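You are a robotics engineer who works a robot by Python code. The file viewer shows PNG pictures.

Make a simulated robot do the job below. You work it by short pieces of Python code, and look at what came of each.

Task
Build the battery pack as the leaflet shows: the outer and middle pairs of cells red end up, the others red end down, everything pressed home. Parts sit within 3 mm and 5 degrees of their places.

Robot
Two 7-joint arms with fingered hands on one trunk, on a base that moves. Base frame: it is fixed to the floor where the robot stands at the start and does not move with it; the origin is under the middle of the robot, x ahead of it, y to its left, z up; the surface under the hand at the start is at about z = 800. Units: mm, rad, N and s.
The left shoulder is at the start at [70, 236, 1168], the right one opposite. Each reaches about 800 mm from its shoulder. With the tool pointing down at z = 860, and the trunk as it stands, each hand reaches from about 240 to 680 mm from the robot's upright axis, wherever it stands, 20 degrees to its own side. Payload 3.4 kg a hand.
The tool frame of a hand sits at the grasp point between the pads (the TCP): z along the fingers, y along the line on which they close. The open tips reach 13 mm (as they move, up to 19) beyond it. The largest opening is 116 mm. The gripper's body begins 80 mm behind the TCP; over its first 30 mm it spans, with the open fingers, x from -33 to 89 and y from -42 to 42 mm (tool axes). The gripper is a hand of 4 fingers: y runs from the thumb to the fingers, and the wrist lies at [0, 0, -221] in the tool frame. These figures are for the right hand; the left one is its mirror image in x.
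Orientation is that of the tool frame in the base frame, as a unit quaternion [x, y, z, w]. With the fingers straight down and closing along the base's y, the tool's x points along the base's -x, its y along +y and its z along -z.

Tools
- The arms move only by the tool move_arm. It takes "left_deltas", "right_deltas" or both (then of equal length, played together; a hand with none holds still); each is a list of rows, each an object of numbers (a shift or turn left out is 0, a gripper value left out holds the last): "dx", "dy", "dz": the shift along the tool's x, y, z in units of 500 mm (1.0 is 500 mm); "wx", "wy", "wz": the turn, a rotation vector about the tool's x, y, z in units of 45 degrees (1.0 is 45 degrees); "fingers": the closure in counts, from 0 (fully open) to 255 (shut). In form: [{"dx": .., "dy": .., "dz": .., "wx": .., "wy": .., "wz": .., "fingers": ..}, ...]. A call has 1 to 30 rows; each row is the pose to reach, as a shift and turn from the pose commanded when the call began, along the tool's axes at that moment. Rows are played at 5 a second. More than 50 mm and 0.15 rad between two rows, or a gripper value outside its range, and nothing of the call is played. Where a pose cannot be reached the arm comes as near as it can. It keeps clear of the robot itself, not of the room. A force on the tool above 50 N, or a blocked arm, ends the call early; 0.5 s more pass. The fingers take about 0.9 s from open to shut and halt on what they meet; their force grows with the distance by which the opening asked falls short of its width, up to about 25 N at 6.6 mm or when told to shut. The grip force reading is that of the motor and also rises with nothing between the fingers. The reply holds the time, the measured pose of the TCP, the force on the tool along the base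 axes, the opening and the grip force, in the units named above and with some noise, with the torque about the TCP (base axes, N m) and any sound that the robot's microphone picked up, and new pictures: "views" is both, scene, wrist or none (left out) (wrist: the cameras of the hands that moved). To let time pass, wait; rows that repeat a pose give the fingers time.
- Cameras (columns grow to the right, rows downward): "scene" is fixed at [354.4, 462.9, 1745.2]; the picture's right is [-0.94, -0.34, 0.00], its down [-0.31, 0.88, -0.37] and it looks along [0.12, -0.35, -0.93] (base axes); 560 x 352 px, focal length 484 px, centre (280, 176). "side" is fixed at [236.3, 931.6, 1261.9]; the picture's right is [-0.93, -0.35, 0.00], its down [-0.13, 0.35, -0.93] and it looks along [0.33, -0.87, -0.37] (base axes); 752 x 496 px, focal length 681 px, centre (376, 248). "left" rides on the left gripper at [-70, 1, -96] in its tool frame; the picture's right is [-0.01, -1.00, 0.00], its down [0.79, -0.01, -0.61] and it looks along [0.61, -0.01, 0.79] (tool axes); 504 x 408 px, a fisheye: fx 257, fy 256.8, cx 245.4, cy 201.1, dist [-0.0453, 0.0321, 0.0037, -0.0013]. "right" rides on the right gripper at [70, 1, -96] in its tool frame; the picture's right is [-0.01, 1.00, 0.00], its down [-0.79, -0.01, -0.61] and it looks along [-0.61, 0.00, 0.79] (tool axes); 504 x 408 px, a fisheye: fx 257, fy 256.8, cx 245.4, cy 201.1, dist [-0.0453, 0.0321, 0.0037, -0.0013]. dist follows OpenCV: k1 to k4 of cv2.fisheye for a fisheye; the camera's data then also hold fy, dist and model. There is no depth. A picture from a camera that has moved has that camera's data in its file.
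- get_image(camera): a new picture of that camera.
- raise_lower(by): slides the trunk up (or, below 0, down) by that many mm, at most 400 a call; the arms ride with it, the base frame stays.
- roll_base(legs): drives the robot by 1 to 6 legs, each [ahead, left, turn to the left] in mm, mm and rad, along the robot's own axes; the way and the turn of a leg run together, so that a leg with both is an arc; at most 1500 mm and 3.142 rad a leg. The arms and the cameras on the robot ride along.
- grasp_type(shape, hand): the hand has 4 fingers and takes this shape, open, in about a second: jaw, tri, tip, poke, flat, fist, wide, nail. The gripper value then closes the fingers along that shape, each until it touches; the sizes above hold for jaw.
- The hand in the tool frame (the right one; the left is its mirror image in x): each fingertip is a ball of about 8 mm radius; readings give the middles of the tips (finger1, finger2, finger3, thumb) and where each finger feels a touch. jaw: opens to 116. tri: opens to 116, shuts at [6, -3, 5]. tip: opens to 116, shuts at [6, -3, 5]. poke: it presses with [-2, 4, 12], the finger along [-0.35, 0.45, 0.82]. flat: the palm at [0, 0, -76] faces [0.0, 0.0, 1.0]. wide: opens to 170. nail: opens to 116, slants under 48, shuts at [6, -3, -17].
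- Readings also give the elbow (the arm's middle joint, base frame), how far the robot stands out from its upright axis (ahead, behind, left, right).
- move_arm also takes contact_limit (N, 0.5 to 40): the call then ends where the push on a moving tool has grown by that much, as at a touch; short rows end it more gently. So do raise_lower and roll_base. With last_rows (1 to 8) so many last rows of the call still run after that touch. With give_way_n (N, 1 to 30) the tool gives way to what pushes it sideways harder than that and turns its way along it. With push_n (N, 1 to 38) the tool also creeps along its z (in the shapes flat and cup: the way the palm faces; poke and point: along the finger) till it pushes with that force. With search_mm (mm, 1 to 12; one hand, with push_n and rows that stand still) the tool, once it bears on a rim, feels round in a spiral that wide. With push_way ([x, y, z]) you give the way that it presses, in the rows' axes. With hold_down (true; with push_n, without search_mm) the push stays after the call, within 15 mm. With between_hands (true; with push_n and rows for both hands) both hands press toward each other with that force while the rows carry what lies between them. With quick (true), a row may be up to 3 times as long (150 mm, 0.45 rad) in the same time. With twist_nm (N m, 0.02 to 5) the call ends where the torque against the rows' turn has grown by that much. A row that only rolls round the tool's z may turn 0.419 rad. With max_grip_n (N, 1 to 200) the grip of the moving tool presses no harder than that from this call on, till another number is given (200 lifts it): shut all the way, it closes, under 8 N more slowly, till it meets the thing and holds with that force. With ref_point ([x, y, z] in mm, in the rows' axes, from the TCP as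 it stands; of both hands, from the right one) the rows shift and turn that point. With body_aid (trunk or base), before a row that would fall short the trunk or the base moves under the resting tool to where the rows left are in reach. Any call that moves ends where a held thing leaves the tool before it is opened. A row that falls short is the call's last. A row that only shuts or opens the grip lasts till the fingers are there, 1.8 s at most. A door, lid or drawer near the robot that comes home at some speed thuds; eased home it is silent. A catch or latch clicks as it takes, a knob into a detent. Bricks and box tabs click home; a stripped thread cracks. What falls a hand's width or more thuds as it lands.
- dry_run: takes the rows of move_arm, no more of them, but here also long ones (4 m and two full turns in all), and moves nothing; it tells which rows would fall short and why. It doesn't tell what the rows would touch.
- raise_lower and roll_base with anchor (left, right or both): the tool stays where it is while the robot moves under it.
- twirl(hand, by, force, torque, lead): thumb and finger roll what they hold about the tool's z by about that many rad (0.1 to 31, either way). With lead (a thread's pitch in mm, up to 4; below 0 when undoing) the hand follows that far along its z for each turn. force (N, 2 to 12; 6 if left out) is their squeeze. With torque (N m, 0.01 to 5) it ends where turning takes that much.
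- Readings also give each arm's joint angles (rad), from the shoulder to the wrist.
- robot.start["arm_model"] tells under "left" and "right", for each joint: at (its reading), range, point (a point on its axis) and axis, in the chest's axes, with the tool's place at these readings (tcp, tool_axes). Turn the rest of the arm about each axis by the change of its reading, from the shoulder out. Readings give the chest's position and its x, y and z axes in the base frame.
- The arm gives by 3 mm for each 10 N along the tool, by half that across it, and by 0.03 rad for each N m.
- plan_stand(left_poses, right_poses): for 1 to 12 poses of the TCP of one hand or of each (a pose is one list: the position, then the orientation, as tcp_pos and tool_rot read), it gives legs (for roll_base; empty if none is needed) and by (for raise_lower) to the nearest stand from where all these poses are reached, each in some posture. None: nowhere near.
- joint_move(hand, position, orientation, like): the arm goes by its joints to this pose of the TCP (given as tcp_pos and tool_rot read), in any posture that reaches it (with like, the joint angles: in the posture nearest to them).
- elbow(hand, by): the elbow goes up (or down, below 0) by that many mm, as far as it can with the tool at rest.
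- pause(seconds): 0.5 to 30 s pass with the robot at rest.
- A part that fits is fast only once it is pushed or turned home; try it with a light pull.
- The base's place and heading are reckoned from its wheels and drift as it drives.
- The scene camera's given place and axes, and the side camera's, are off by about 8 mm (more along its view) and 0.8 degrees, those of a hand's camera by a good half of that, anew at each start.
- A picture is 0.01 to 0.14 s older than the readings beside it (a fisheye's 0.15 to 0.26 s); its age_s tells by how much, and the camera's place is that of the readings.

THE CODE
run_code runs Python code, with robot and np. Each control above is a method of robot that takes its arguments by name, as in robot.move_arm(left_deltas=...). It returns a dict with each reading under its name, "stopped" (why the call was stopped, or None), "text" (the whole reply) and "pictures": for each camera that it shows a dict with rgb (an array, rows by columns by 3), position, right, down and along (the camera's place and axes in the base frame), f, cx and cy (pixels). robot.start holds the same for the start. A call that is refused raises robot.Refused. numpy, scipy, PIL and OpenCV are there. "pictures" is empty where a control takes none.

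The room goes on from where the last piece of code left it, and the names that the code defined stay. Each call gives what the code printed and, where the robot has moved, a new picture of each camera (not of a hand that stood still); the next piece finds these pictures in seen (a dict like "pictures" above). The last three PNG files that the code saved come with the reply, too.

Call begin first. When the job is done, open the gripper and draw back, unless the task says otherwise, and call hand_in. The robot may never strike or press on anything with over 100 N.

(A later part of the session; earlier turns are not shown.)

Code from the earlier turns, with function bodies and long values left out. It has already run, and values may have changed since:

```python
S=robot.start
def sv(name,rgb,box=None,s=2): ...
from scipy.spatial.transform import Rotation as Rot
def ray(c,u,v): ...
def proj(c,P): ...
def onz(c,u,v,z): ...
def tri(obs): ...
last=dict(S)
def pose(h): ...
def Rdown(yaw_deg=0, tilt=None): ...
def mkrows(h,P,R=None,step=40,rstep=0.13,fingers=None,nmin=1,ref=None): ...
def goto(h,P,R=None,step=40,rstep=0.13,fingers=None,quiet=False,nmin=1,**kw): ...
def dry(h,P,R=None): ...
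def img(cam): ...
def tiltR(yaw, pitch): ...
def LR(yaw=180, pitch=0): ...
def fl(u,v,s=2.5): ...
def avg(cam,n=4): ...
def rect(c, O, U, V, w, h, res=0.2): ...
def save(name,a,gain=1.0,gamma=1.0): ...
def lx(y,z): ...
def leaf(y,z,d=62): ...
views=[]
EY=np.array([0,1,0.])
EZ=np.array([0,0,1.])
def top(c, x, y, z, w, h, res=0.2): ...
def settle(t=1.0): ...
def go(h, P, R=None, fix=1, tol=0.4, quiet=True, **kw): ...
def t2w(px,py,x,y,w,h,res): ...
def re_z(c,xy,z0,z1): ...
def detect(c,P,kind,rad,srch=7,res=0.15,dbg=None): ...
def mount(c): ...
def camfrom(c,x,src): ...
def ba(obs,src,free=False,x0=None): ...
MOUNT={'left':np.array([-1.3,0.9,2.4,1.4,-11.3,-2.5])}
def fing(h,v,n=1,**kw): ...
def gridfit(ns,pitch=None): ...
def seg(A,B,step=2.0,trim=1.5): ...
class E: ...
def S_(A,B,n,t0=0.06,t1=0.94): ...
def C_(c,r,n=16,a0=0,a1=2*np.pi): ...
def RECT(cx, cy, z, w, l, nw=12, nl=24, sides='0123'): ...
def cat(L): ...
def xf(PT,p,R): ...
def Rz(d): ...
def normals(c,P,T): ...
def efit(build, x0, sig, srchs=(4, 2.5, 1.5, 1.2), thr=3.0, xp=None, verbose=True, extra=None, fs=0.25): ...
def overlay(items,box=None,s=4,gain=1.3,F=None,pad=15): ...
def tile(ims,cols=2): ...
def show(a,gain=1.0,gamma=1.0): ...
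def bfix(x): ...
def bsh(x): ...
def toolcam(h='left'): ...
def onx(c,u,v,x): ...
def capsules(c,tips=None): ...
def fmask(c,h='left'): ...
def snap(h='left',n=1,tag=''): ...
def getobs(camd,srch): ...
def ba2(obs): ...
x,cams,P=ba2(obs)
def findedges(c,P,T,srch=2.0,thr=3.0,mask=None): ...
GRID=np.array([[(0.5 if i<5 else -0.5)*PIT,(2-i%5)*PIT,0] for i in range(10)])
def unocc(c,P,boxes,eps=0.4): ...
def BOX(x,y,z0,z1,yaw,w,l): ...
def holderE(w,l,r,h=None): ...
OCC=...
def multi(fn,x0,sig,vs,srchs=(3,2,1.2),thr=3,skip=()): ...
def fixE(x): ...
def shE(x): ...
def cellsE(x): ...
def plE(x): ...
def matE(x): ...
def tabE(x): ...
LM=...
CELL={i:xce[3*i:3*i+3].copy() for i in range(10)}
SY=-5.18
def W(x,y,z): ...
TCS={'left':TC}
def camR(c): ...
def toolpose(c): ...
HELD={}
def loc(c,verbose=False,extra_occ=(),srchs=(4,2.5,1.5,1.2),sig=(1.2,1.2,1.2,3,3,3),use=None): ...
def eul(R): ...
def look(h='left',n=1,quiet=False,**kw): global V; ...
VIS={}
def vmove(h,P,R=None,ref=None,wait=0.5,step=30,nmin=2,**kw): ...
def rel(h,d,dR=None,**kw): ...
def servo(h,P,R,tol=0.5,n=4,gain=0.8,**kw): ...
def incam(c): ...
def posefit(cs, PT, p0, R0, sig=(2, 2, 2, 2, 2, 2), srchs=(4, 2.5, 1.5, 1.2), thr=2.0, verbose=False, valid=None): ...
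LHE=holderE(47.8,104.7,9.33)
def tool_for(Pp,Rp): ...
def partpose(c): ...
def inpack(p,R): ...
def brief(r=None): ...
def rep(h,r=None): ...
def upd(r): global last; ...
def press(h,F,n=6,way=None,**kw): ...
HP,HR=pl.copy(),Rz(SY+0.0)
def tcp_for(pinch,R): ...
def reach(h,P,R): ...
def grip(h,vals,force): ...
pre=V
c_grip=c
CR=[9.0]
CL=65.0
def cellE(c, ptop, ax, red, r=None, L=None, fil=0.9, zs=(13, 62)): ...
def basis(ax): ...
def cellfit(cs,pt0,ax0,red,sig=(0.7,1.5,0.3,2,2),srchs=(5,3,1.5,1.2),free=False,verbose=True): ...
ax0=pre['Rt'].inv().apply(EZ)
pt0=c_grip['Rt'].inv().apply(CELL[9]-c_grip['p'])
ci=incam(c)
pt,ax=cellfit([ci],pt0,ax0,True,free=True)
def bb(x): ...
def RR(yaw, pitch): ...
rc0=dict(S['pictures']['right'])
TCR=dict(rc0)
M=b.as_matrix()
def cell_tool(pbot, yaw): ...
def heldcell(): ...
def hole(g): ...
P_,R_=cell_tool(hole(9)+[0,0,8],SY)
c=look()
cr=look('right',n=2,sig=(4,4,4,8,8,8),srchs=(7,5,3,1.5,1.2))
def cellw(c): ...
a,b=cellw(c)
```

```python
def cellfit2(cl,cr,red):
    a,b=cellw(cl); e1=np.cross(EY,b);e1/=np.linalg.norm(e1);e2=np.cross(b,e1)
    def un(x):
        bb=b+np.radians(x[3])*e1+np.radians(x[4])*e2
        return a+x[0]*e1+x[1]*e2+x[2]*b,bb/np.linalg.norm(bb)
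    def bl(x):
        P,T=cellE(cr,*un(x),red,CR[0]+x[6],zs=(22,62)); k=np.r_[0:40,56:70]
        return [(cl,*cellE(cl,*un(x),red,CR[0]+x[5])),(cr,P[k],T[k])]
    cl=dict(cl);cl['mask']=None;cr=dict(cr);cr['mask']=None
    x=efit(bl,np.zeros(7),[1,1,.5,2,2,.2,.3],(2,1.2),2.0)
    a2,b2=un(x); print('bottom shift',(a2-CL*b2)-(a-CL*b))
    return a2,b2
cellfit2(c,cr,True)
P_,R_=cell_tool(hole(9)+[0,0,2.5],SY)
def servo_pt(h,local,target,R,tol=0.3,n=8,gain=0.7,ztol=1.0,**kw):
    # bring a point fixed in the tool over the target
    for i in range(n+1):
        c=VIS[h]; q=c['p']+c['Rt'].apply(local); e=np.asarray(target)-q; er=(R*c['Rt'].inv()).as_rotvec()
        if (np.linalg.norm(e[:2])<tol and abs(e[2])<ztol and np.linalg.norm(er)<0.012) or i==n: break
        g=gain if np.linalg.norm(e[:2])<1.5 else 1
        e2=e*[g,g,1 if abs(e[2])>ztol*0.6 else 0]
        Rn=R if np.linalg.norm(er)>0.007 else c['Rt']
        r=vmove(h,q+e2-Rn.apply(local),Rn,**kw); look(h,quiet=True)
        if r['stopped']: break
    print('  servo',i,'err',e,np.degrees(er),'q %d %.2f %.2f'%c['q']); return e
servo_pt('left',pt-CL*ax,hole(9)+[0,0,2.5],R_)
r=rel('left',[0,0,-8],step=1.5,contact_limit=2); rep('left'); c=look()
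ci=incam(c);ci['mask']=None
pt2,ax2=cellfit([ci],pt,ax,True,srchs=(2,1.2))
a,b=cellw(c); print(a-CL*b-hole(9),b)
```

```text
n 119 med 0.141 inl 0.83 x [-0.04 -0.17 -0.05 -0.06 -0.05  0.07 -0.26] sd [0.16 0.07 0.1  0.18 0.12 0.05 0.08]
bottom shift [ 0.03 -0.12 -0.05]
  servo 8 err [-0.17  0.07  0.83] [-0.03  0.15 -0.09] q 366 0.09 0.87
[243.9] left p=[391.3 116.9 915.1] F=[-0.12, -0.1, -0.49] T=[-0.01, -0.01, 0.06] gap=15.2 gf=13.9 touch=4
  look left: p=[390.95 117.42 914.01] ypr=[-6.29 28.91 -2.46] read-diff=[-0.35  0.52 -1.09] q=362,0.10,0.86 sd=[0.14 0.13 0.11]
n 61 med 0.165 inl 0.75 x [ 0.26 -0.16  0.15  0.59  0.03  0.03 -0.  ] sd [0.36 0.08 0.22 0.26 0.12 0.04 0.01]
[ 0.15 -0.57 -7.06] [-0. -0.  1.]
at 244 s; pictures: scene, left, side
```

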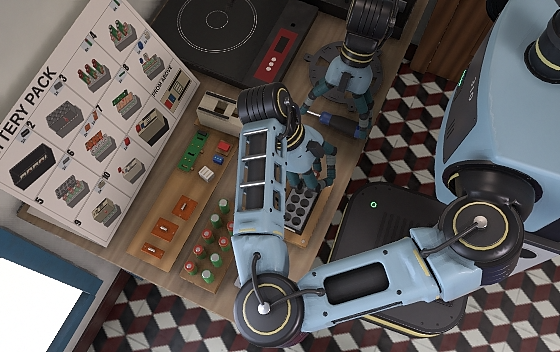

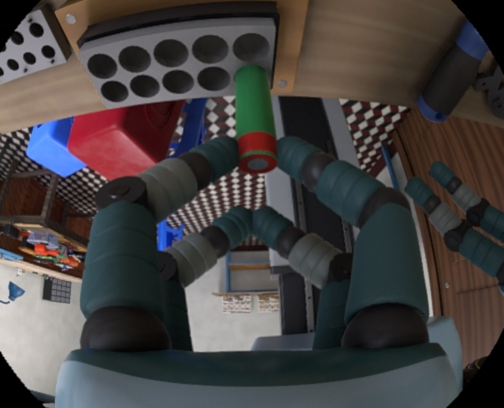

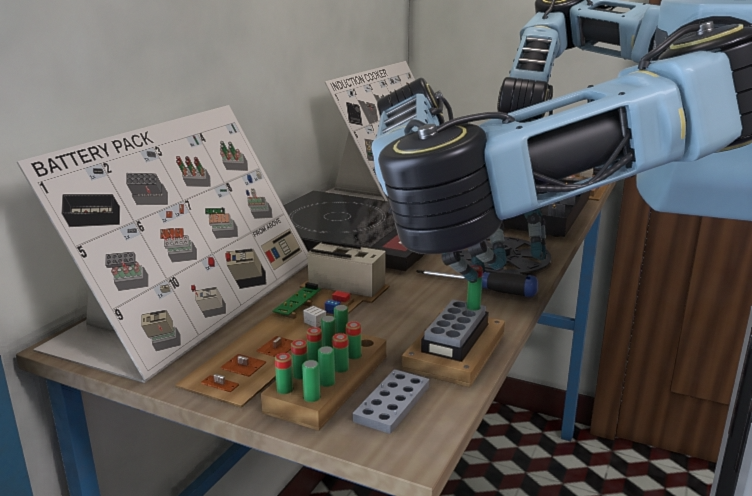

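```python
r=rel('left',[0,0.3,-36],step=2,contact_limit=3); rep('left'); c=look()
a,b=cellw(c); print(a-CL*b-hole(9),b)
show(overlay([(c,*cellE(c,a,b,True))],s=5,box=(150,60,350,220)))
```

```text
[248.5] left p=[392.9 117.7 880.5] F=[-1.2, -0.2, 1.4] T=[0.0, -0.03, -0.01] gap=15.3 gf=13.4 touch=4
   >> stopped in row 19 (left hand): the force on the tool changed by as much as was asked; the commanded pose now lies on the row's line, as far along as the tool got
[249.0] left p=[392.9 117.8 880.5] F=[-0.96, 0.24, 1.62] T=[0.01, -0.03, -0.02] gap=15.3 gf=14.1 touch=4
  look left: p=[392.2  117.62 880.94] ypr=[-6.26 28.84 -2.52] read-diff=[-0.7  -0.18  0.44] q=307,0.11,0.80 sd=[0.13 0.11 0.1 ]
[  1.48  -0.43 -40.11] [-0.  0.  1.]
at 249 s; pictures: scene, left, side, p016.png
```

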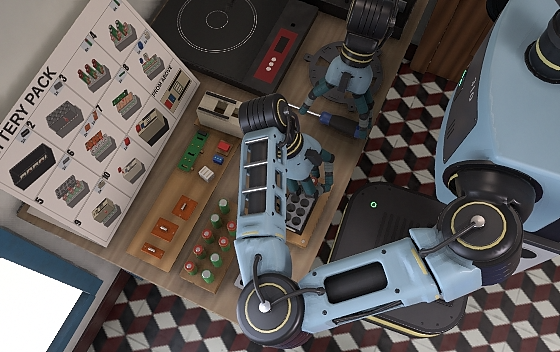

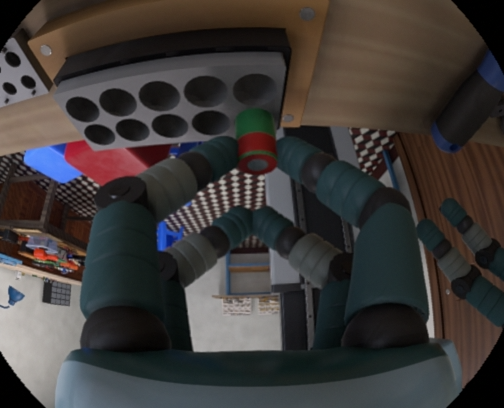

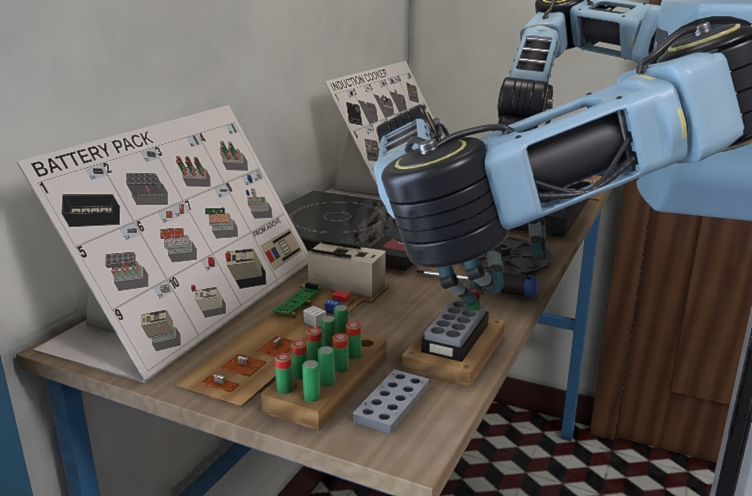

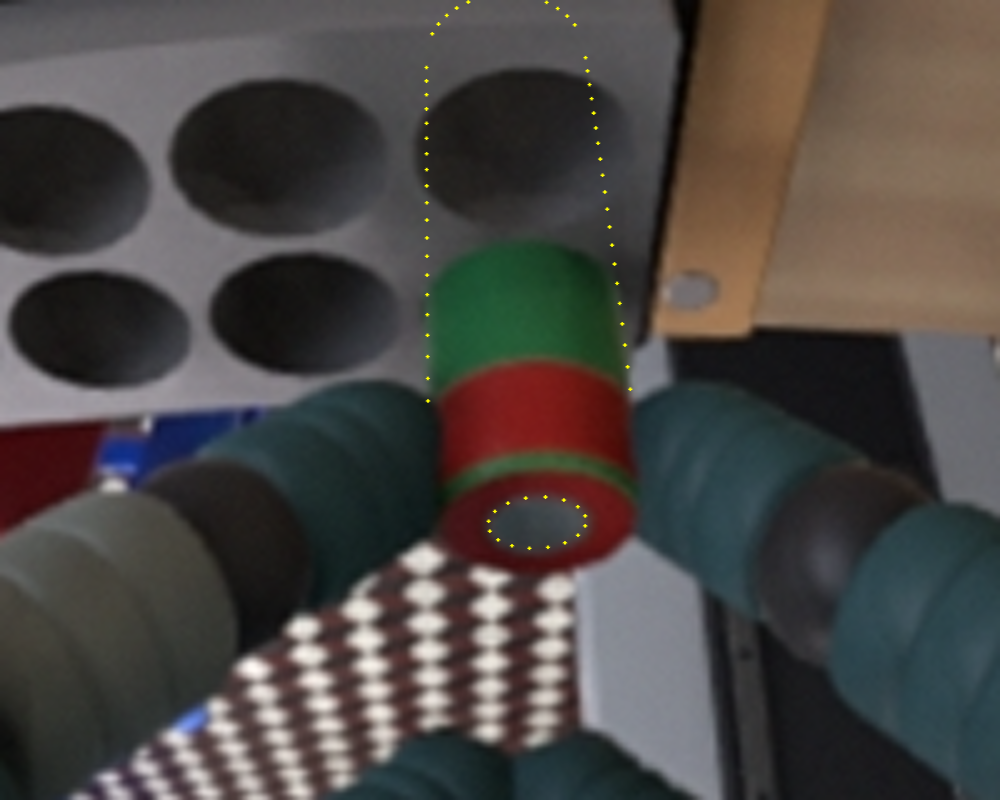

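```python
PIN=np.array([-19,-1.2,3.2])
PLACED={}
RED={0,1,2,7,8,9}
def release_cell(g,red):
    upd(robot.move_arm(left_deltas=[{'fingers':v} for v in(215,203,200,200,200)])); HELD.pop('left',None)
    rel('left',[0,0,14],step=5,contact_limit=5,wait=0)
    rel('left',[0,0,14],step=14)
    PLACED[g]=red
    OCC['pc%d'%g]=BOX(*hole(g)[:2],849,874.5,SY,18.5,18.5)
    c=look(quiet=True); refit_holder(c)
    t=hole(g)+[0,0,25.1]
    x=efit(lambda x:[(c,*C_(t+x,4.09 if red else 7.3,20))],np.zeros(3),[0.5,0.5,3],(4,2,1.2),2,verbose=False)
    print('  placed',g,'top offset',x,'q %d %.2f %.2f'%efit.q)
def refit_holder(c,verbose=True):
    global HP,HR
    ok=unocc(c,xf(LHE,HP,HR)[0],[b for k,b in OCC.items() if k[:2]=='pc'],-0.5)
    if 'left' in HELD:
        a,b,d=HELD['left']; ok&=unocc(c,xf(LHE,HP,HR)[0],[(c['p']+c['Rt'].apply(a),c['Rt']*b,d)],-1.5)
    c2=loc(c_raw(c),use=[k for k in LM if k not in('lh','shell')])
    p,R=posefit([c2],LHE,HP,HR,sig=(1,1,0.1,0.05,0.05,0.5),srchs=(2.5,1.2),valid=[ok])
    if verbose: print('  holder',inpack(p,R),'q %d %.2f %.2f'%efit.q)
    return p,R
def c_raw(c):
    for v in reversed(views):
        if v['rgb'] is c['rgb']: return v
def pick_cell(i,depth=5.5,yaw=40):
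    global pt,ax
    RP=LR(yaw,30); red=i in RED
    p,R=pose('left')
    tgt=tcp_for(CELL[i]+[0,0,14],RP)
    if p[2]<925: goto('left',[p[0],p[1],930],R,quiet=True)
    goto('left',[tgt[0],tgt[1],925],RP,fingers=197,quiet=True,step=30); settle(0.5); look(quiet=True)
    vmove('left',tgt,RP,step=10); look(quiet=True)
    e=servo_pt('left',PIN,CELL[i]+[0,0,14],RP,tol=1.0,n=3,ztol=2)
    assert np.linalg.norm(e[:2])<2 and V['q'][2]>0.6
    r=vmove('left',tcp_for(CELL[i]+[0,0,-depth],RP),RP,step=5,contact_limit=3); look(quiet=True)
    assert not r['stopped'],'touched on the way down'
    servo_pt('left',PIN,CELL[i]+[0,0,-depth],RP,tol=0.6,n=4,ztol=0.8,contact_limit=3)
    pre=V
    r=grip('left',[205,212,220,228,235,235,235],14)
    assert 13<r['left_finger_gap']<20,'bad gap'
    del LM['ce%d'%i]; del OCC['ce%d'%i]
    c=look(quiet=True)
    pt0=c['Rt'].inv().apply(CELL[i]-c['p']);ax0=c['Rt'].inv().apply(EZ)
    r=rel('left',[0,0,28],step=6,contact_limit=6,wait=0); assert not r['stopped']
    rel('left',[0,0,54],step=18)
    ci=incam(snap());ci['mask']=None
    pt,ax=cellfit([ci],pt0,ax0,red); heldcell(); print('  in hand',pt,pt-CL*ax)
    pick_cell.im=overlay(efit.last[0],F=efit.last[1],s=5)
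    assert efit.q[2]>0.7
def put_cell(g,red,depth,yaw=None):
    global pt,ax
    yaw=SY if yaw is None else yaw
    P_,R_=cell_tool(hole(g)+[0,0,38],yaw); goto('left',P_,R_,step=25,quiet=True); settle(0.5); c=look(quiet=True)
    ci=incam(c);ci['mask']=None; pt,ax=cellfit([ci],pt,ax,red,sig=(.5,.5,.1,2,2),srchs=(2.5,1.2),verbose=False); heldcell()
    P_,R_=cell_tool(hole(g)+[0,0,30],yaw)
    e=servo_pt('left',pt-CL*ax,hole(g)+[0,0,30],R_,tol=0.9,n=3,ztol=3)
    P_,R_=cell_tool(hole(g)+[0,0,3],yaw); r=vmove('left',P_,R_,step=4,contact_limit=2); look(quiet=True)
    assert not r['stopped'],'touched above the hole'
    for k in range(3):
        e=servo_pt('left',pt-CL*ax,hole(g)+[0,0,2.5],R_,tol=0.35,n=8,ztol=1.3)
        r=rel('left',[0,0,-8],step=1.5,contact_limit=2); c=look(quiet=True)
        a,b=cellw(c); d=a-CL*b-hole(g); print('  entry',d)
        if d[2]<-3: break
        rel('left',[0,0,3.5]); c=look(quiet=True)
        ci=incam(c);ci['mask']=None; pt,ax=cellfit([ci],pt,ax,red,sig=(.5,.5,.3,2,2),srchs=(2.5,1.2)); heldcell()
        P_,R_=cell_tool(hole(g)+[0,0,3],yaw)
    else: raise RuntimeError('cell does not enter')
    r=rel('left',[-d[0]*0.7,-d[1]*0.7,-depth-d[2]],step=2,contact_limit=3); c=look(quiet=True)
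    a,b=cellw(c); d=a-CL*b-hole(g); print('  lowered to',d)
    assert d[2]<-min(depth,38)+6,'stopped early'
    release_cell(g,red)
release_cell(9,True)
pick_cell(8); show(pick_cell.im)
```

```text
holder (array([  1.02,  -0.31, 849.41]), array([0.1, 0. , 0. ])) q 163 0.06 0.97
  placed 9 top offset [-0.07  0.07 -0.02] q 20 0.10 1.00
  servo 0 err [ 0.66  0.34 -0.35] [-0.06 -0.27 -0.08] q 411 0.13 0.83
  servo 0 err [-0.03  0.53 -0.09] [-0.15  0.04 -0.07] q 299 0.16 0.81
[262.0] left p=[512.2 242.6 875.7] F=[-0.12, 0.12, 0.01] T=[-0.02, 0.04, 0.0] gap=16.8 gf=13.6 touch=4
n 69 med 0.152 inl 0.91 x [ 0.31  0.31  0.27  0.86  1.41  0.06 -0.  ] sd [0.36 0.08 0.22 0.23 0.12 0.04 0.01]
  in hand [-16.71  -0.55  -2.08] [-48.21  -2.27  54.75]
at 265 s; pictures: scene, left, side, p017.png
```

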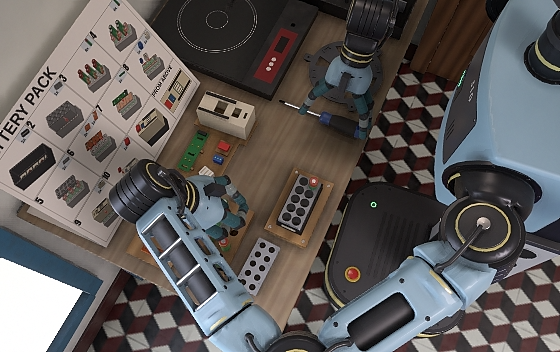

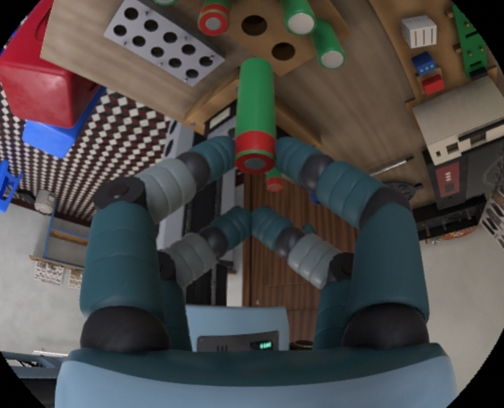

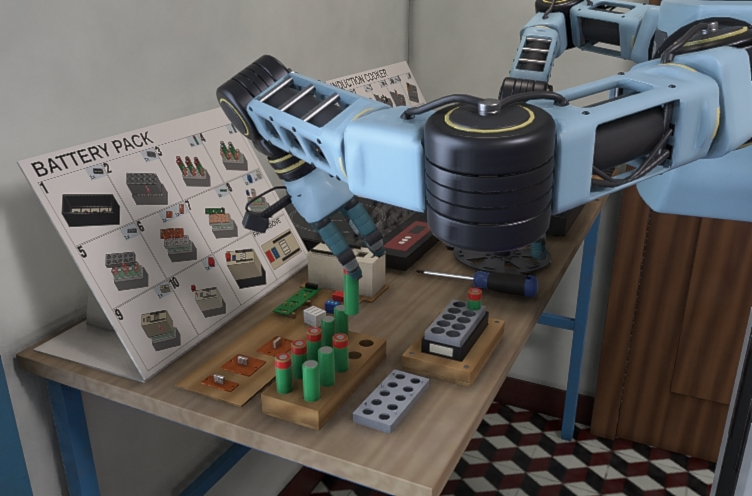

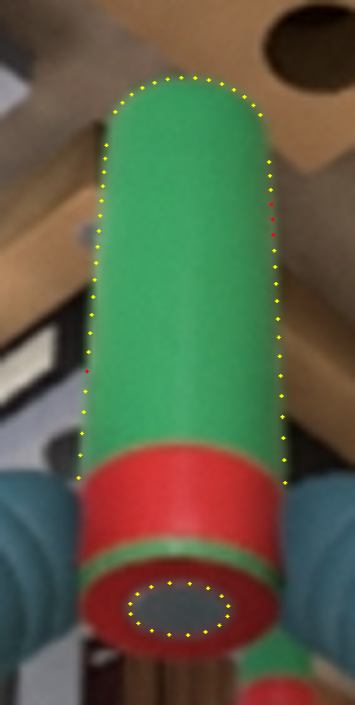

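```python
HP=W(0.95,-0.31,849.4); HR=Rz(SY+0.05); LM['lh']=xf(LHE,HP,HR); LM.pop('shell')
put_cell(4,True,39)
pick_cell(7)
put_cell(7,True,35)
```

```text
servo 1 err [0.39 0.28 0.6 ] [-0.25  0.21  0.  ] q 407 0.07 0.95
  servo 1 err [ 0.34 -0.03 -0.67] [ 0.08  0.16 -0.02] q 383 0.08 0.92
  entry [-0.53 -0.07 -5.82]
  lowered to [  0.04  -0.01 -37.2 ]
  holder (array([  0.85,  -0.34, 849.37]), array([ 0.07, -0.01,  0.  ])) q 146 0.07 0.99
  placed 4 top offset [-0.08  0.23  0.05] q 20 0.06 1.00
  servo 0 err [-0.62  0.36 -0.24] [-0.19  0.   -0.27] q 363 0.13 0.81
  servo 1 err [ 0.08 -0.21 -0.44] [-0.1  -0.14 -0.16] q 311 0.18 0.75
[294.7] left p=[514.  276.5 876.4] F=[0.19, -0.02, 0.23] T=[0.02, 0.0, 0.01] gap=15.4 gf=14.2 touch=4
n 69 med 0.180 inl 0.88 x [ 0.14  1.89  0.25  0.9   1.31  0.03 -0.  ] sd [0.36 0.09 0.22 0.24 0.13 0.04 0.01]
  in hand [-16.43   0.12  -1.74] [-48.09  -1.56  55.  ]
  servo 1 err [-0.5   0.62  1.32] [-0.18 -0.05 -0.15] q 304 0.07 0.94
  servo 3 err [-0.17 -0.16  1.17] [ 0.3  -0.02 -0.11] q 310 0.08 0.97
  entry [-0.5   0.83 -6.46]
  lowered to [  0.15  -0.09 -34.56]
  holder (array([  0.92,  -0.21, 849.42]), array([0.12, 0.01, 0.01])) q 124 0.06 0.94
  placed 7 top offset [-0.14  0.4  -0.07] q 20 0.14 0.90
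at 318 s; pictures: scene, left, side
```

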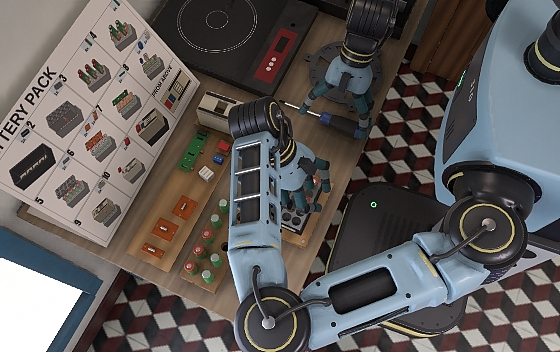

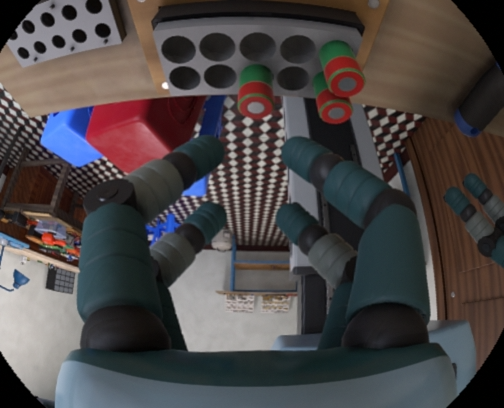

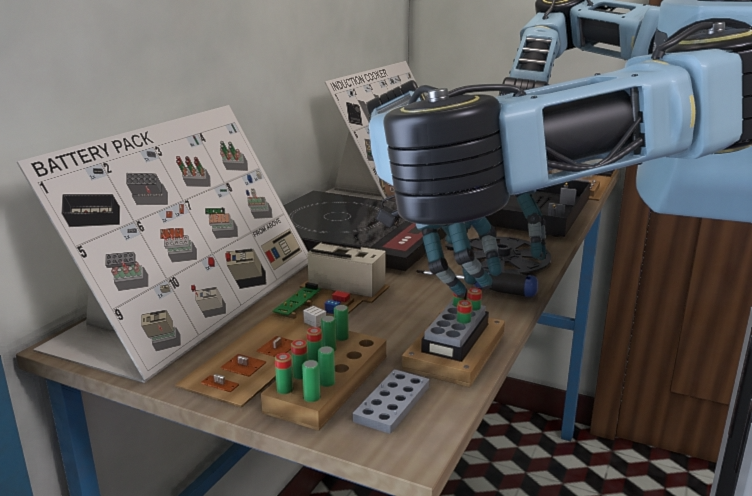

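```python
pick_cell(2)
put_cell(2,True,35)
```

```text
servo 0 err [-0.58 -0.44  1.63] [-0.15 -0.05  0.03] q 319 0.17 0.74
  servo 1 err [ 0.21 -0.01 -0.21] [-0.18 -0.06  0.02] q 292 0.20 0.71
[328.0] left p=[550.4 274.  876.4] F=[0.04, -0.13, -0.04] T=[0.0, 0.02, 0.0] gap=14.2 gf=14.2 touch=4
n 68 med 0.167 inl 0.93 x [ 0.26  1.41  0.25  0.73  1.5   0.06 -0.  ] sd [0.36 0.08 0.22 0.23 0.12 0.04 0.01]
  in hand [-16.49   0.1   -1.98] [-48.26  -1.82  54.7 ]
  servo 2 err [-0.41  0.4  -1.  ] [-0.11  0.12  0.04] q 385 0.07 0.96
  servo 8 err [ 0.03  0.79 -0.26] [-0.12  0.13  0.04] q 378 0.08 0.96
  entry [-0.67  0.04 -5.68]
  lowered to [  1.42   0.2  -34.55]
  holder (array([  0.95,   0.02, 849.39]), array([ 0.01, -0.  , -0.  ])) q 108 0.08 0.97
  placed 2 top offset [-0.25 -0.23  0.06] q 20 0.19 1.00
at 358 s; pictures: scene, left, side
```

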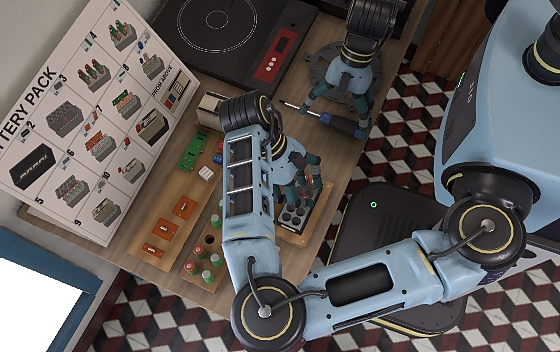

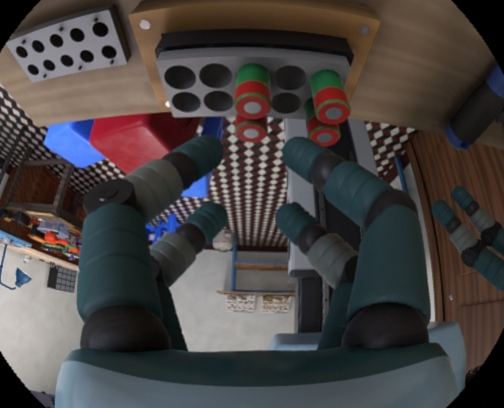

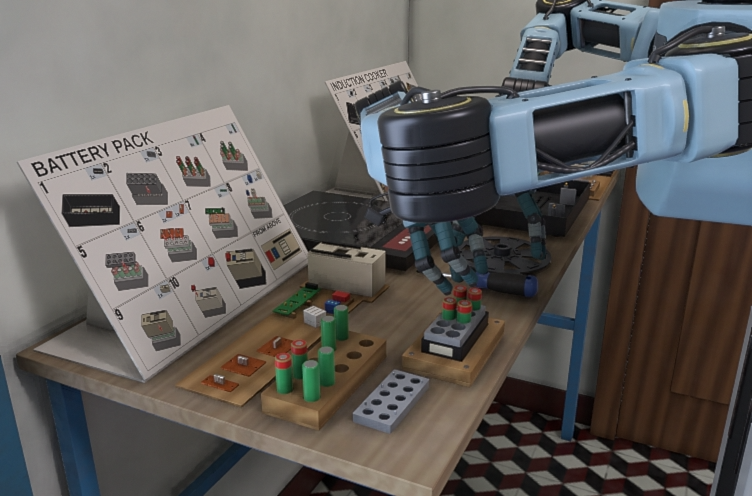

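```python
PIN=np.array([-19,-0.5,3.2])
for i in(9,8,7,2): LM['trayh%d'%i]=C_([*CELL[i][:2],826.3],9.6,14)
cs=[loc(v,use=[k for k in LM if k[:5]!='trayh']) for v in views if v['hand']=='left' and v.get('clock',0)>327 and v['tcp'][0]>540 and v['tcp'][2]>940][:1]
x=efit(lambda x:[(cc,*cat([C_([CELL[i][0]+x[0],CELL[i][1]+x[1],826.3],x[2],14) for i in(9,8,7)])) for cc in cs],[0,0,9.6],[1,1,1],(2,1.2))
TH=x.copy()
def trayhole(i): LM['trayh%d'%i]=C_([*CELL[i][:2],826.3],TH[2],14)
for i in(9,8,7,2): trayhole(i)
pick_cell(1); trayhole(1)
put_cell(5,True,35)
```

```text
n 24 med 0.070 inl 0.92 x [-0.07 -0.14  9.64] sd [0.15 0.13 0.1 ]
  servo 0 err [-0.49 -0.08 -0.19] [-0.08 -0.   -0.16] q 290 0.19 0.77
  servo 4 err [ 1.08 -0.73 -0.68] [0.03 0.01 0.34] q 236 0.22 0.71
[371.0] left p=[553.2 308.2 876.5] F=[0.11, -0.14, -0.23] T=[-0.05, -0.02, 0.06] gap=17.8 gf=14.5 touch=4
n 68 med 0.136 inl 0.93 x [ 0.44  0.6   0.15  0.98  1.02  0.04 -0.  ] sd [0.37 0.08 0.22 0.24 0.11 0.04 0.01]
  in hand [-17.15  -1.19  -1.62] [-48.72  -2.39  55.19]
  servo 1 err [ 0.72 -0.3   0.44] [0.03 0.15 0.08] q 241 0.08 0.94
  servo 7 err [-0.01 -0.3   0.41] [0.05 0.2  0.06] q 274 0.08 0.95
  entry [-0.98  0.88 -5.05]
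  lowered to [  0.31  -0.4  -35.83]
  holder (array([  0.96,  -0.09, 849.4 ]), array([0.05, 0.  , 0.  ])) q 76 0.09 0.88
  placed 5 top offset [-0.22 -0.22  0.1 ] q 20 0.23 0.80
at 400 s; pictures: scene, left, side
```

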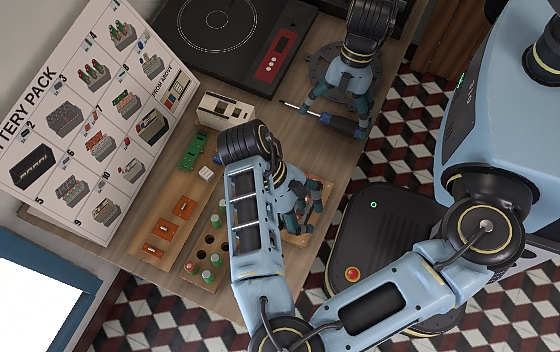

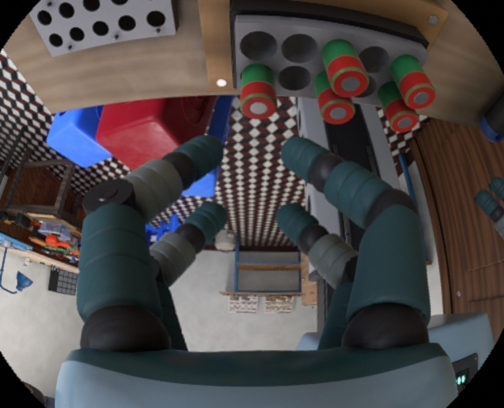

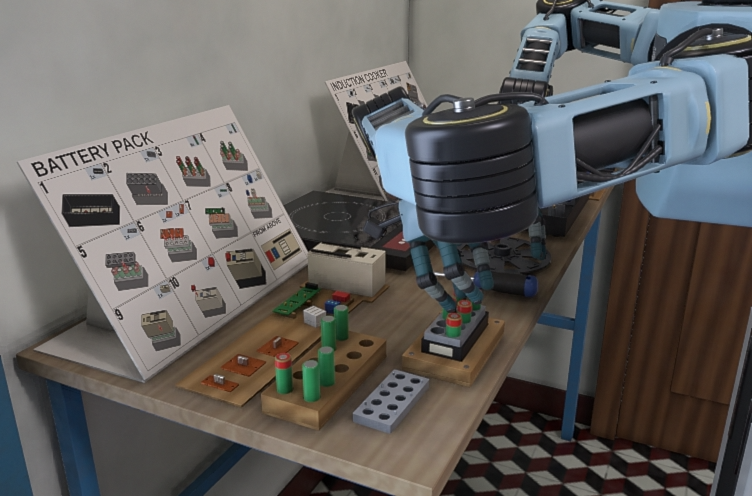

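```python
assert 5 in PLACED
pick_cell(0); trayhole(0)
put_cell(0,True,35)
```

```text
servo 1 err [0.08 0.61 1.06] [ 0.25 -0.08 -0.15] q 241 0.18 0.80
  servo 3 err [ 0.16  0.54 -0.23] [-0.33  0.12 -0.04] q 194 0.19 0.75
[413.5] left p=[557.3 341.1 876.7] F=[0.1, -0.08, 0.14] T=[0.03, 0.02, -0.01] gap=16.5 gf=14.5 touch=4
n 70 med 0.191 inl 0.84 x [-0.33 -0.51  0.45  0.47  0.77  0.06 -0.  ] sd [0.36 0.09 0.23 0.24 0.13 0.04 0.01]
  in hand [-16.31  -0.79  -1.79] [-47.98  -1.92  54.96]
  servo 2 err [ 0.52 -0.14  0.48] [ 0.33 -0.1   0.03] q 307 0.07 0.97
  servo 5 err [ 0.06 -0.1   0.32] [-0.26  0.07  0.05] q 337 0.07 0.95
  entry [ 1.02  0.05 -5.3 ]
  lowered to [  0.08  -0.51 -35.5 ]
  holder (array([  0.9 ,  -0.31, 849.38]), array([-0.03, -0.  ,  0.  ])) q 58 0.09 0.97
  placed 0 top offset [-0.18  0.21  0.08] q 20 0.20 0.85
at 440 s; pictures: scene, left, side
```

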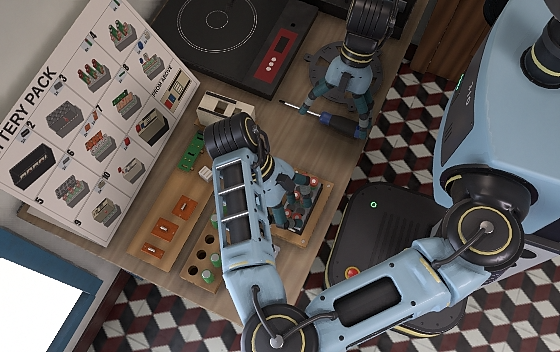

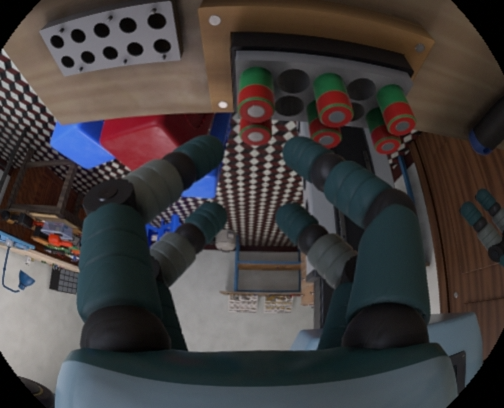

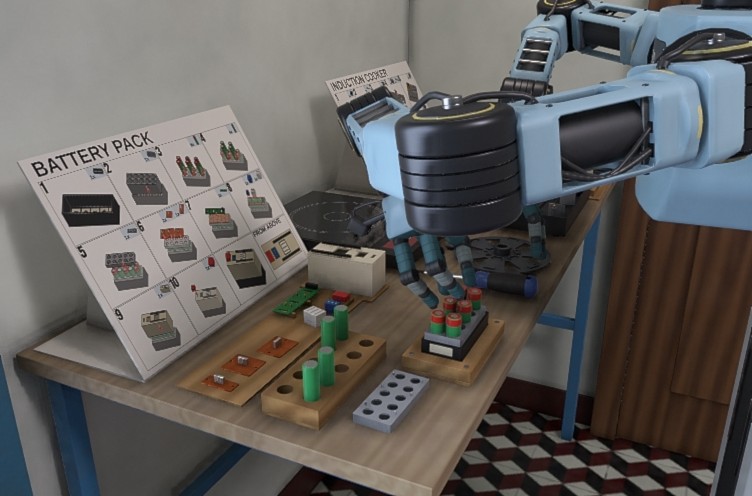

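```python
pick_cell(4,depth=5); trayhole(4); show(pick_cell.im)
```

```text
servo 0 err [0.36 0.66 0.39] [-0.37  0.07  0.19] q 336 0.09 0.86
  servo 0 err [-0.07 -0.38  0.07] [ 0.17  0.16 -0.37] q 297 0.10 0.90
[448.9] left p=[544.9 207.2 875.7] F=[-0.09, 0.02, -0.09] T=[-0.05, -0.02, 0.0] gap=14.8 gf=13.5 touch=4
n 63 med 0.179 inl 0.86 x [ 0.07  1.91  0.12  0.67  1.92  0.06 -0.  ] sd [0.37 0.08 0.23 0.28 0.13 0.04 0.01]
  in hand [-16.22   1.15  -1.22] [-48.03  -0.75  55.42]
at 452 s; pictures: scene, left, side, p018.png
```

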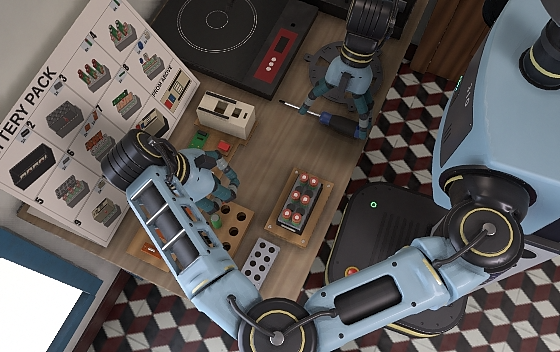

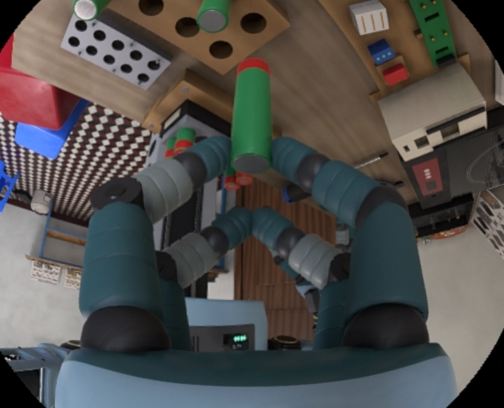

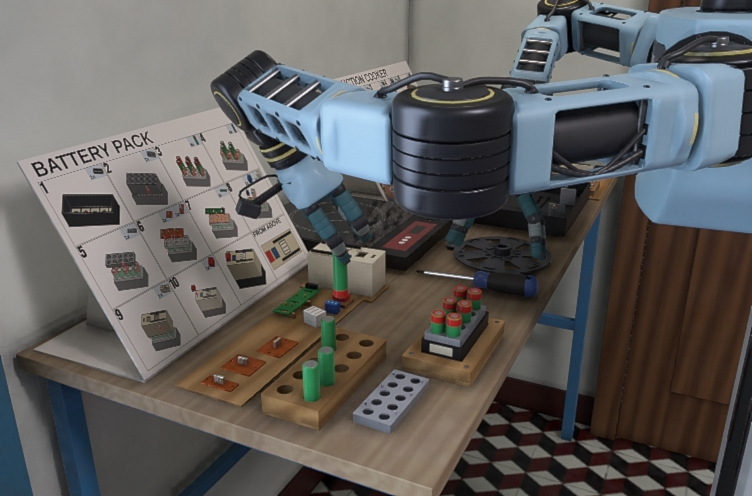

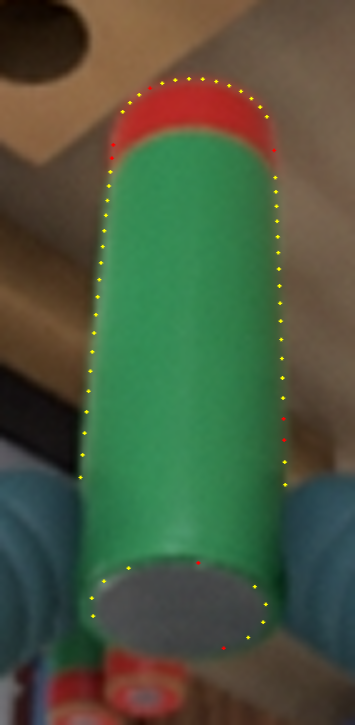

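```python
put_cell(8,False,24.5)
```

```text
servo 2 err [ 0.04 -0.11  0.82] [-0.21  0.27 -0.2 ] q 219 0.08 0.88
  servo 8 err [ 0.03  0.06 -0.73] [-0.03 -0.22 -0.22] q 221 0.08 0.92
  entry [ 0.02 -0.27 -4.88]
  lowered to [  0.16   0.46 -23.95]
  holder (array([  0.99,  -1.07, 849.4 ]), array([0.07, 0.  , 0.  ])) q 50 0.06 0.96
  placed 8 top offset [-0.2   0.28 -0.78] q 20 0.12 0.80
at 478 s; pictures: scene, left, side
```

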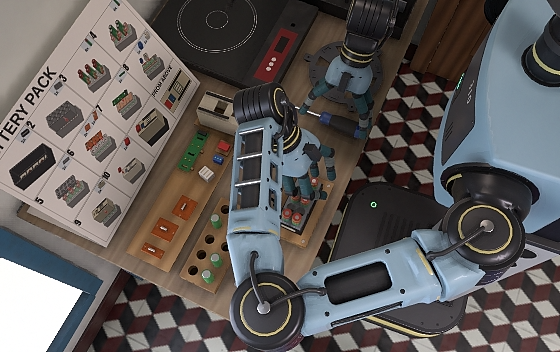

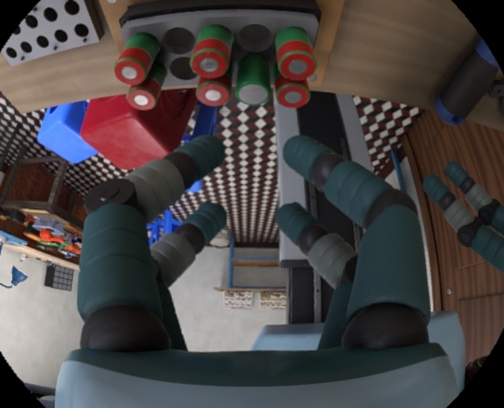

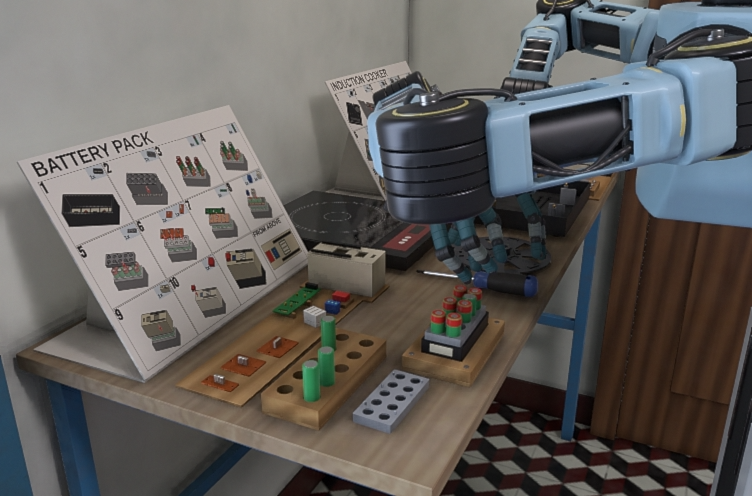

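```python
_rh=refit_holder
def refit_holder(c,verbose=True):
    global HP,HR
    p,R=_rh(c,verbose)
    if efit.q[2]>0.75 and efit.q[0]>25:
        HP=np.r_[p[:2],849.4];HR=Rz(R.as_euler('ZYX',degrees=True)[0]);LM['lh']=xf(LHE,HP,HR)
    return p,R
refit_holder(V)
pick_cell(3,depth=5); trayhole(3); show(pick_cell.im)
put_cell(3,False,24.5)
```

```text
holder (array([  0.99,  -1.07, 849.4 ]), array([0.07, 0.  , 0.  ])) q 50 0.06 0.96
  servo 1 err [ 0.19 -0.29 -0.79] [ 0.21 -0.07 -0.04] q 363 0.11 0.90
  servo 1 err [0.01 0.27 0.4 ] [ 0.16 -0.06 -0.04] q 261 0.13 0.87
[489.1] left p=[548.9 238.  875.6] F=[0.02, 0.02, -0.03] T=[-0.01, 0.04, -0.03] gap=16.1 gf=14.1 touch=4
n 65 med 0.184 inl 0.78 x [ 0.46 -0.01  0.03  0.84  0.55  0.04 -0.  ] sd [0.36 0.09 0.23 0.25 0.14 0.04 0.01]
  in hand [-16.73  -0.38  -1.95] [-48.64  -0.86  54.68]
  servo 2 err [ 0.3   0.21 -0.  ] [-0.08  0.22  0.23] q 304 0.08 0.95
  servo 8 err [0.69 0.19 0.69] [-0.14  0.06 -0.25] q 293 0.07 0.93
  entry [ 0.03 -0.17 -4.94]
[514.9] left p=[412.8 134.1 898.4] F=[0.0, 0.3, -0.8] T=[0.03, 0.01, -0.04] gap=14.9 gf=14.1 touch=4
   >> stopped in row 10 (left hand): the force on the tool changed by as much as was asked; the commanded pose now lies on the row's line, as far along as the tool got
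  lowered to [ -0.9   -0.27 -23.14]
  holder (array([  0.93,  -0.98, 849.4 ]), array([0.12, 0.01, 0.  ])) q 48 0.09 0.96
  placed 3 top offset [0.02 0.01 0.1 ] q 20 0.09 1.00
at 520 s; pictures: scene, left, side, p019.png
```

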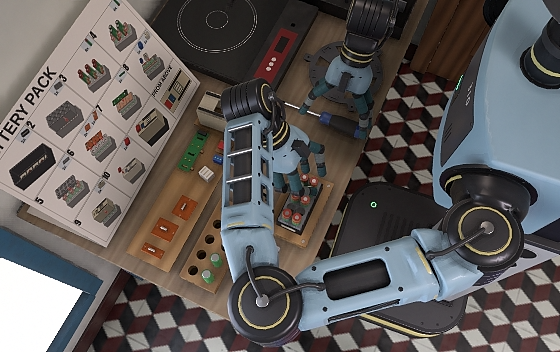

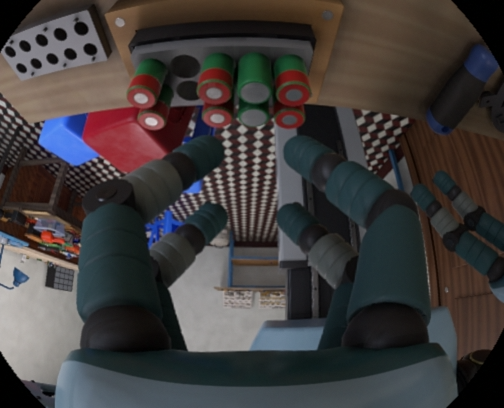

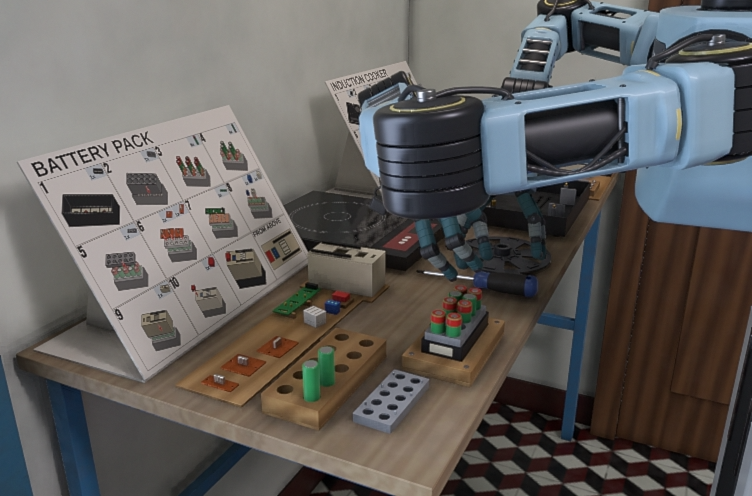

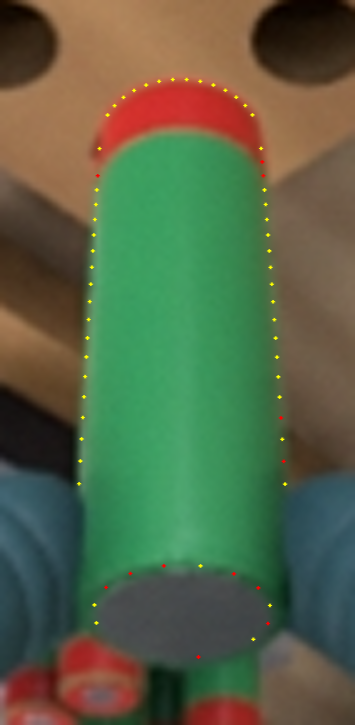

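```python
assert 3 in PLACED
pick_cell(6,depth=5); trayhole(6); show(pick_cell.im)
put_cell(6,False,24.5)
```

```text
servo 1 err [-0.42 -0.02 -0.13] [ 0.05 -0.22  0.17] q 328 0.11 0.88
  servo 2 err [-0.13  0.52 -0.08] [-0.08  0.17 -0.26] q 249 0.14 0.84
[531.5] left p=[519.1 312.3 875.7] F=[0.08, -0.03, 0.13] T=[0.0, 0.0, 0.02] gap=14.5 gf=14.2 touch=4
n 64 med 0.200 inl 0.78 x [-0.25  0.51  0.17 -0.16  0.95  0.01 -0.  ] sd [0.39 0.1  0.22 0.29 0.15 0.04 0.01]
  in hand [-16.19   0.23  -1.07] [-48.76  -0.77  55.17]
  servo 2 err [-0.16 -0.01 -0.24] [ 0.14 -0.29  0.15] q 189 0.07 0.96
  servo 8 err [-0.12 -0.07  0.97] [-0.02 -0.05  0.18] q 224 0.07 0.96
  entry [-0.23  0.27 -5.54]
  lowered to [  0.05  -1.81 -23.64]
  holder (array([  0.72,  -1.  , 849.41]), array([ 0.09, -0.  , -0.  ])) q 33 0.10 0.94
  placed 6 top offset [-0.31  0.48 -0.19] q 20 0.20 0.85
at 561 s; pictures: scene, left, side, p020.png
```

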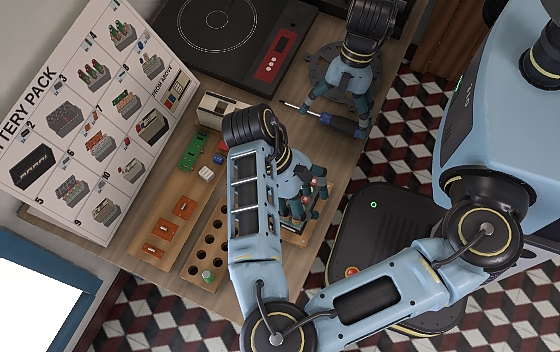

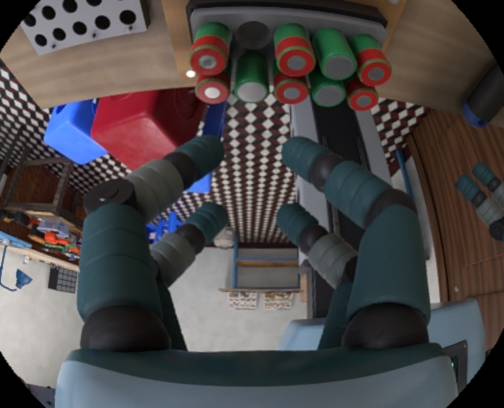

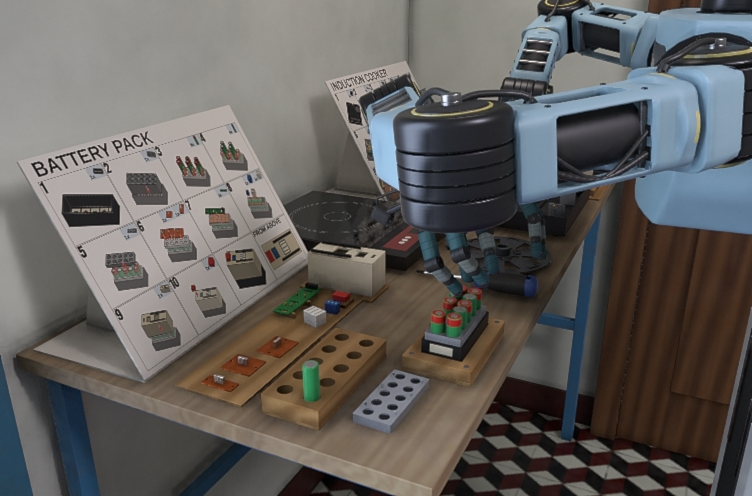

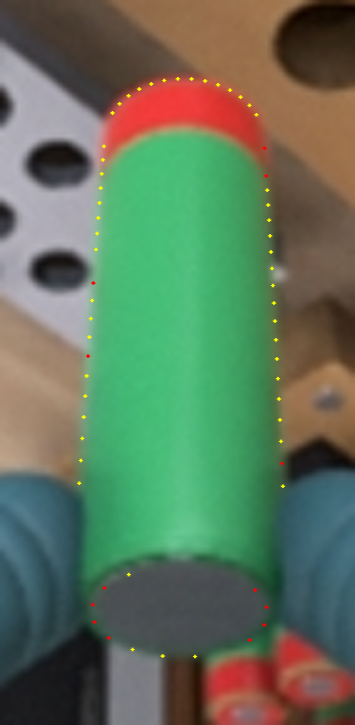

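```python
pick_cell(5,depth=5); trayhole(5); show(pick_cell.im)
put_cell(1,False,23.5)
goto('left',[440,150,945],LR(40,10),fingers=0,quiet=True)
goto('left',[419,115,935],LR(90+SY,-10)); settle(0.7); c=look(n=2)
show(top(c,419,154,874.5,150,90,0.12),1.5)
```

```text
servo 2 err [-0.01 -0.06  0.01] [0.12 0.04 0.11] q 337 0.12 0.90
  servo 4 err [-0.67  0.24 -0.38] [0.12 0.07 0.14] q 274 0.13 0.86
[576.7] left p=[522.8 344.9 876.2] F=[0.02, 0.16, 0.07] T=[-0.01, -0.02, 0.03] gap=16.8 gf=14.8 touch=4
n 65 med 0.198 inl 0.80 x [ 0.58 -0.37 -0.07  1.24  0.57  0.03 -0.  ] sd [0.34 0.1  0.23 0.22 0.15 0.04 0.01]
  in hand [-16.86  -0.33  -0.97] [-48.16  -0.84  56.  ]
  servo 1 err [0.08 0.4  0.83] [-0.09 -0.12 -0.32] q 281 0.07 0.97
  servo 8 err [ 0.7  -0.33 -0.12] [0.15 0.13 0.11] q 313 0.07 0.96
  entry [-0.11 -0.13 -3.35]
  lowered to [ -0.6    0.01 -24.61]
  holder (array([  0.6 ,  -0.97, 849.41]), array([-0.03, -0.  , -0.  ])) q 24 0.05 1.00
  placed 1 top offset [-0.18  0.2   0.24] q 20 0.07 0.95
[609.1] left p=[419.1 113.7 933.1] F=[0.0, -0.4, -0.5] T=[0.02, -0.01, 0.01] gap=115.6 gf=0.1 touch=0
  look left: p=[419.75 114.04 933.05] ypr=[ 84.94 -10.35   0.05] read-diff=[ 0.55  0.34 -0.05] q=314,0.11,0.92 sd=[0.18 0.3  0.18]
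at 610 s; pictures: scene, left, side, p021.png, p022.png
```

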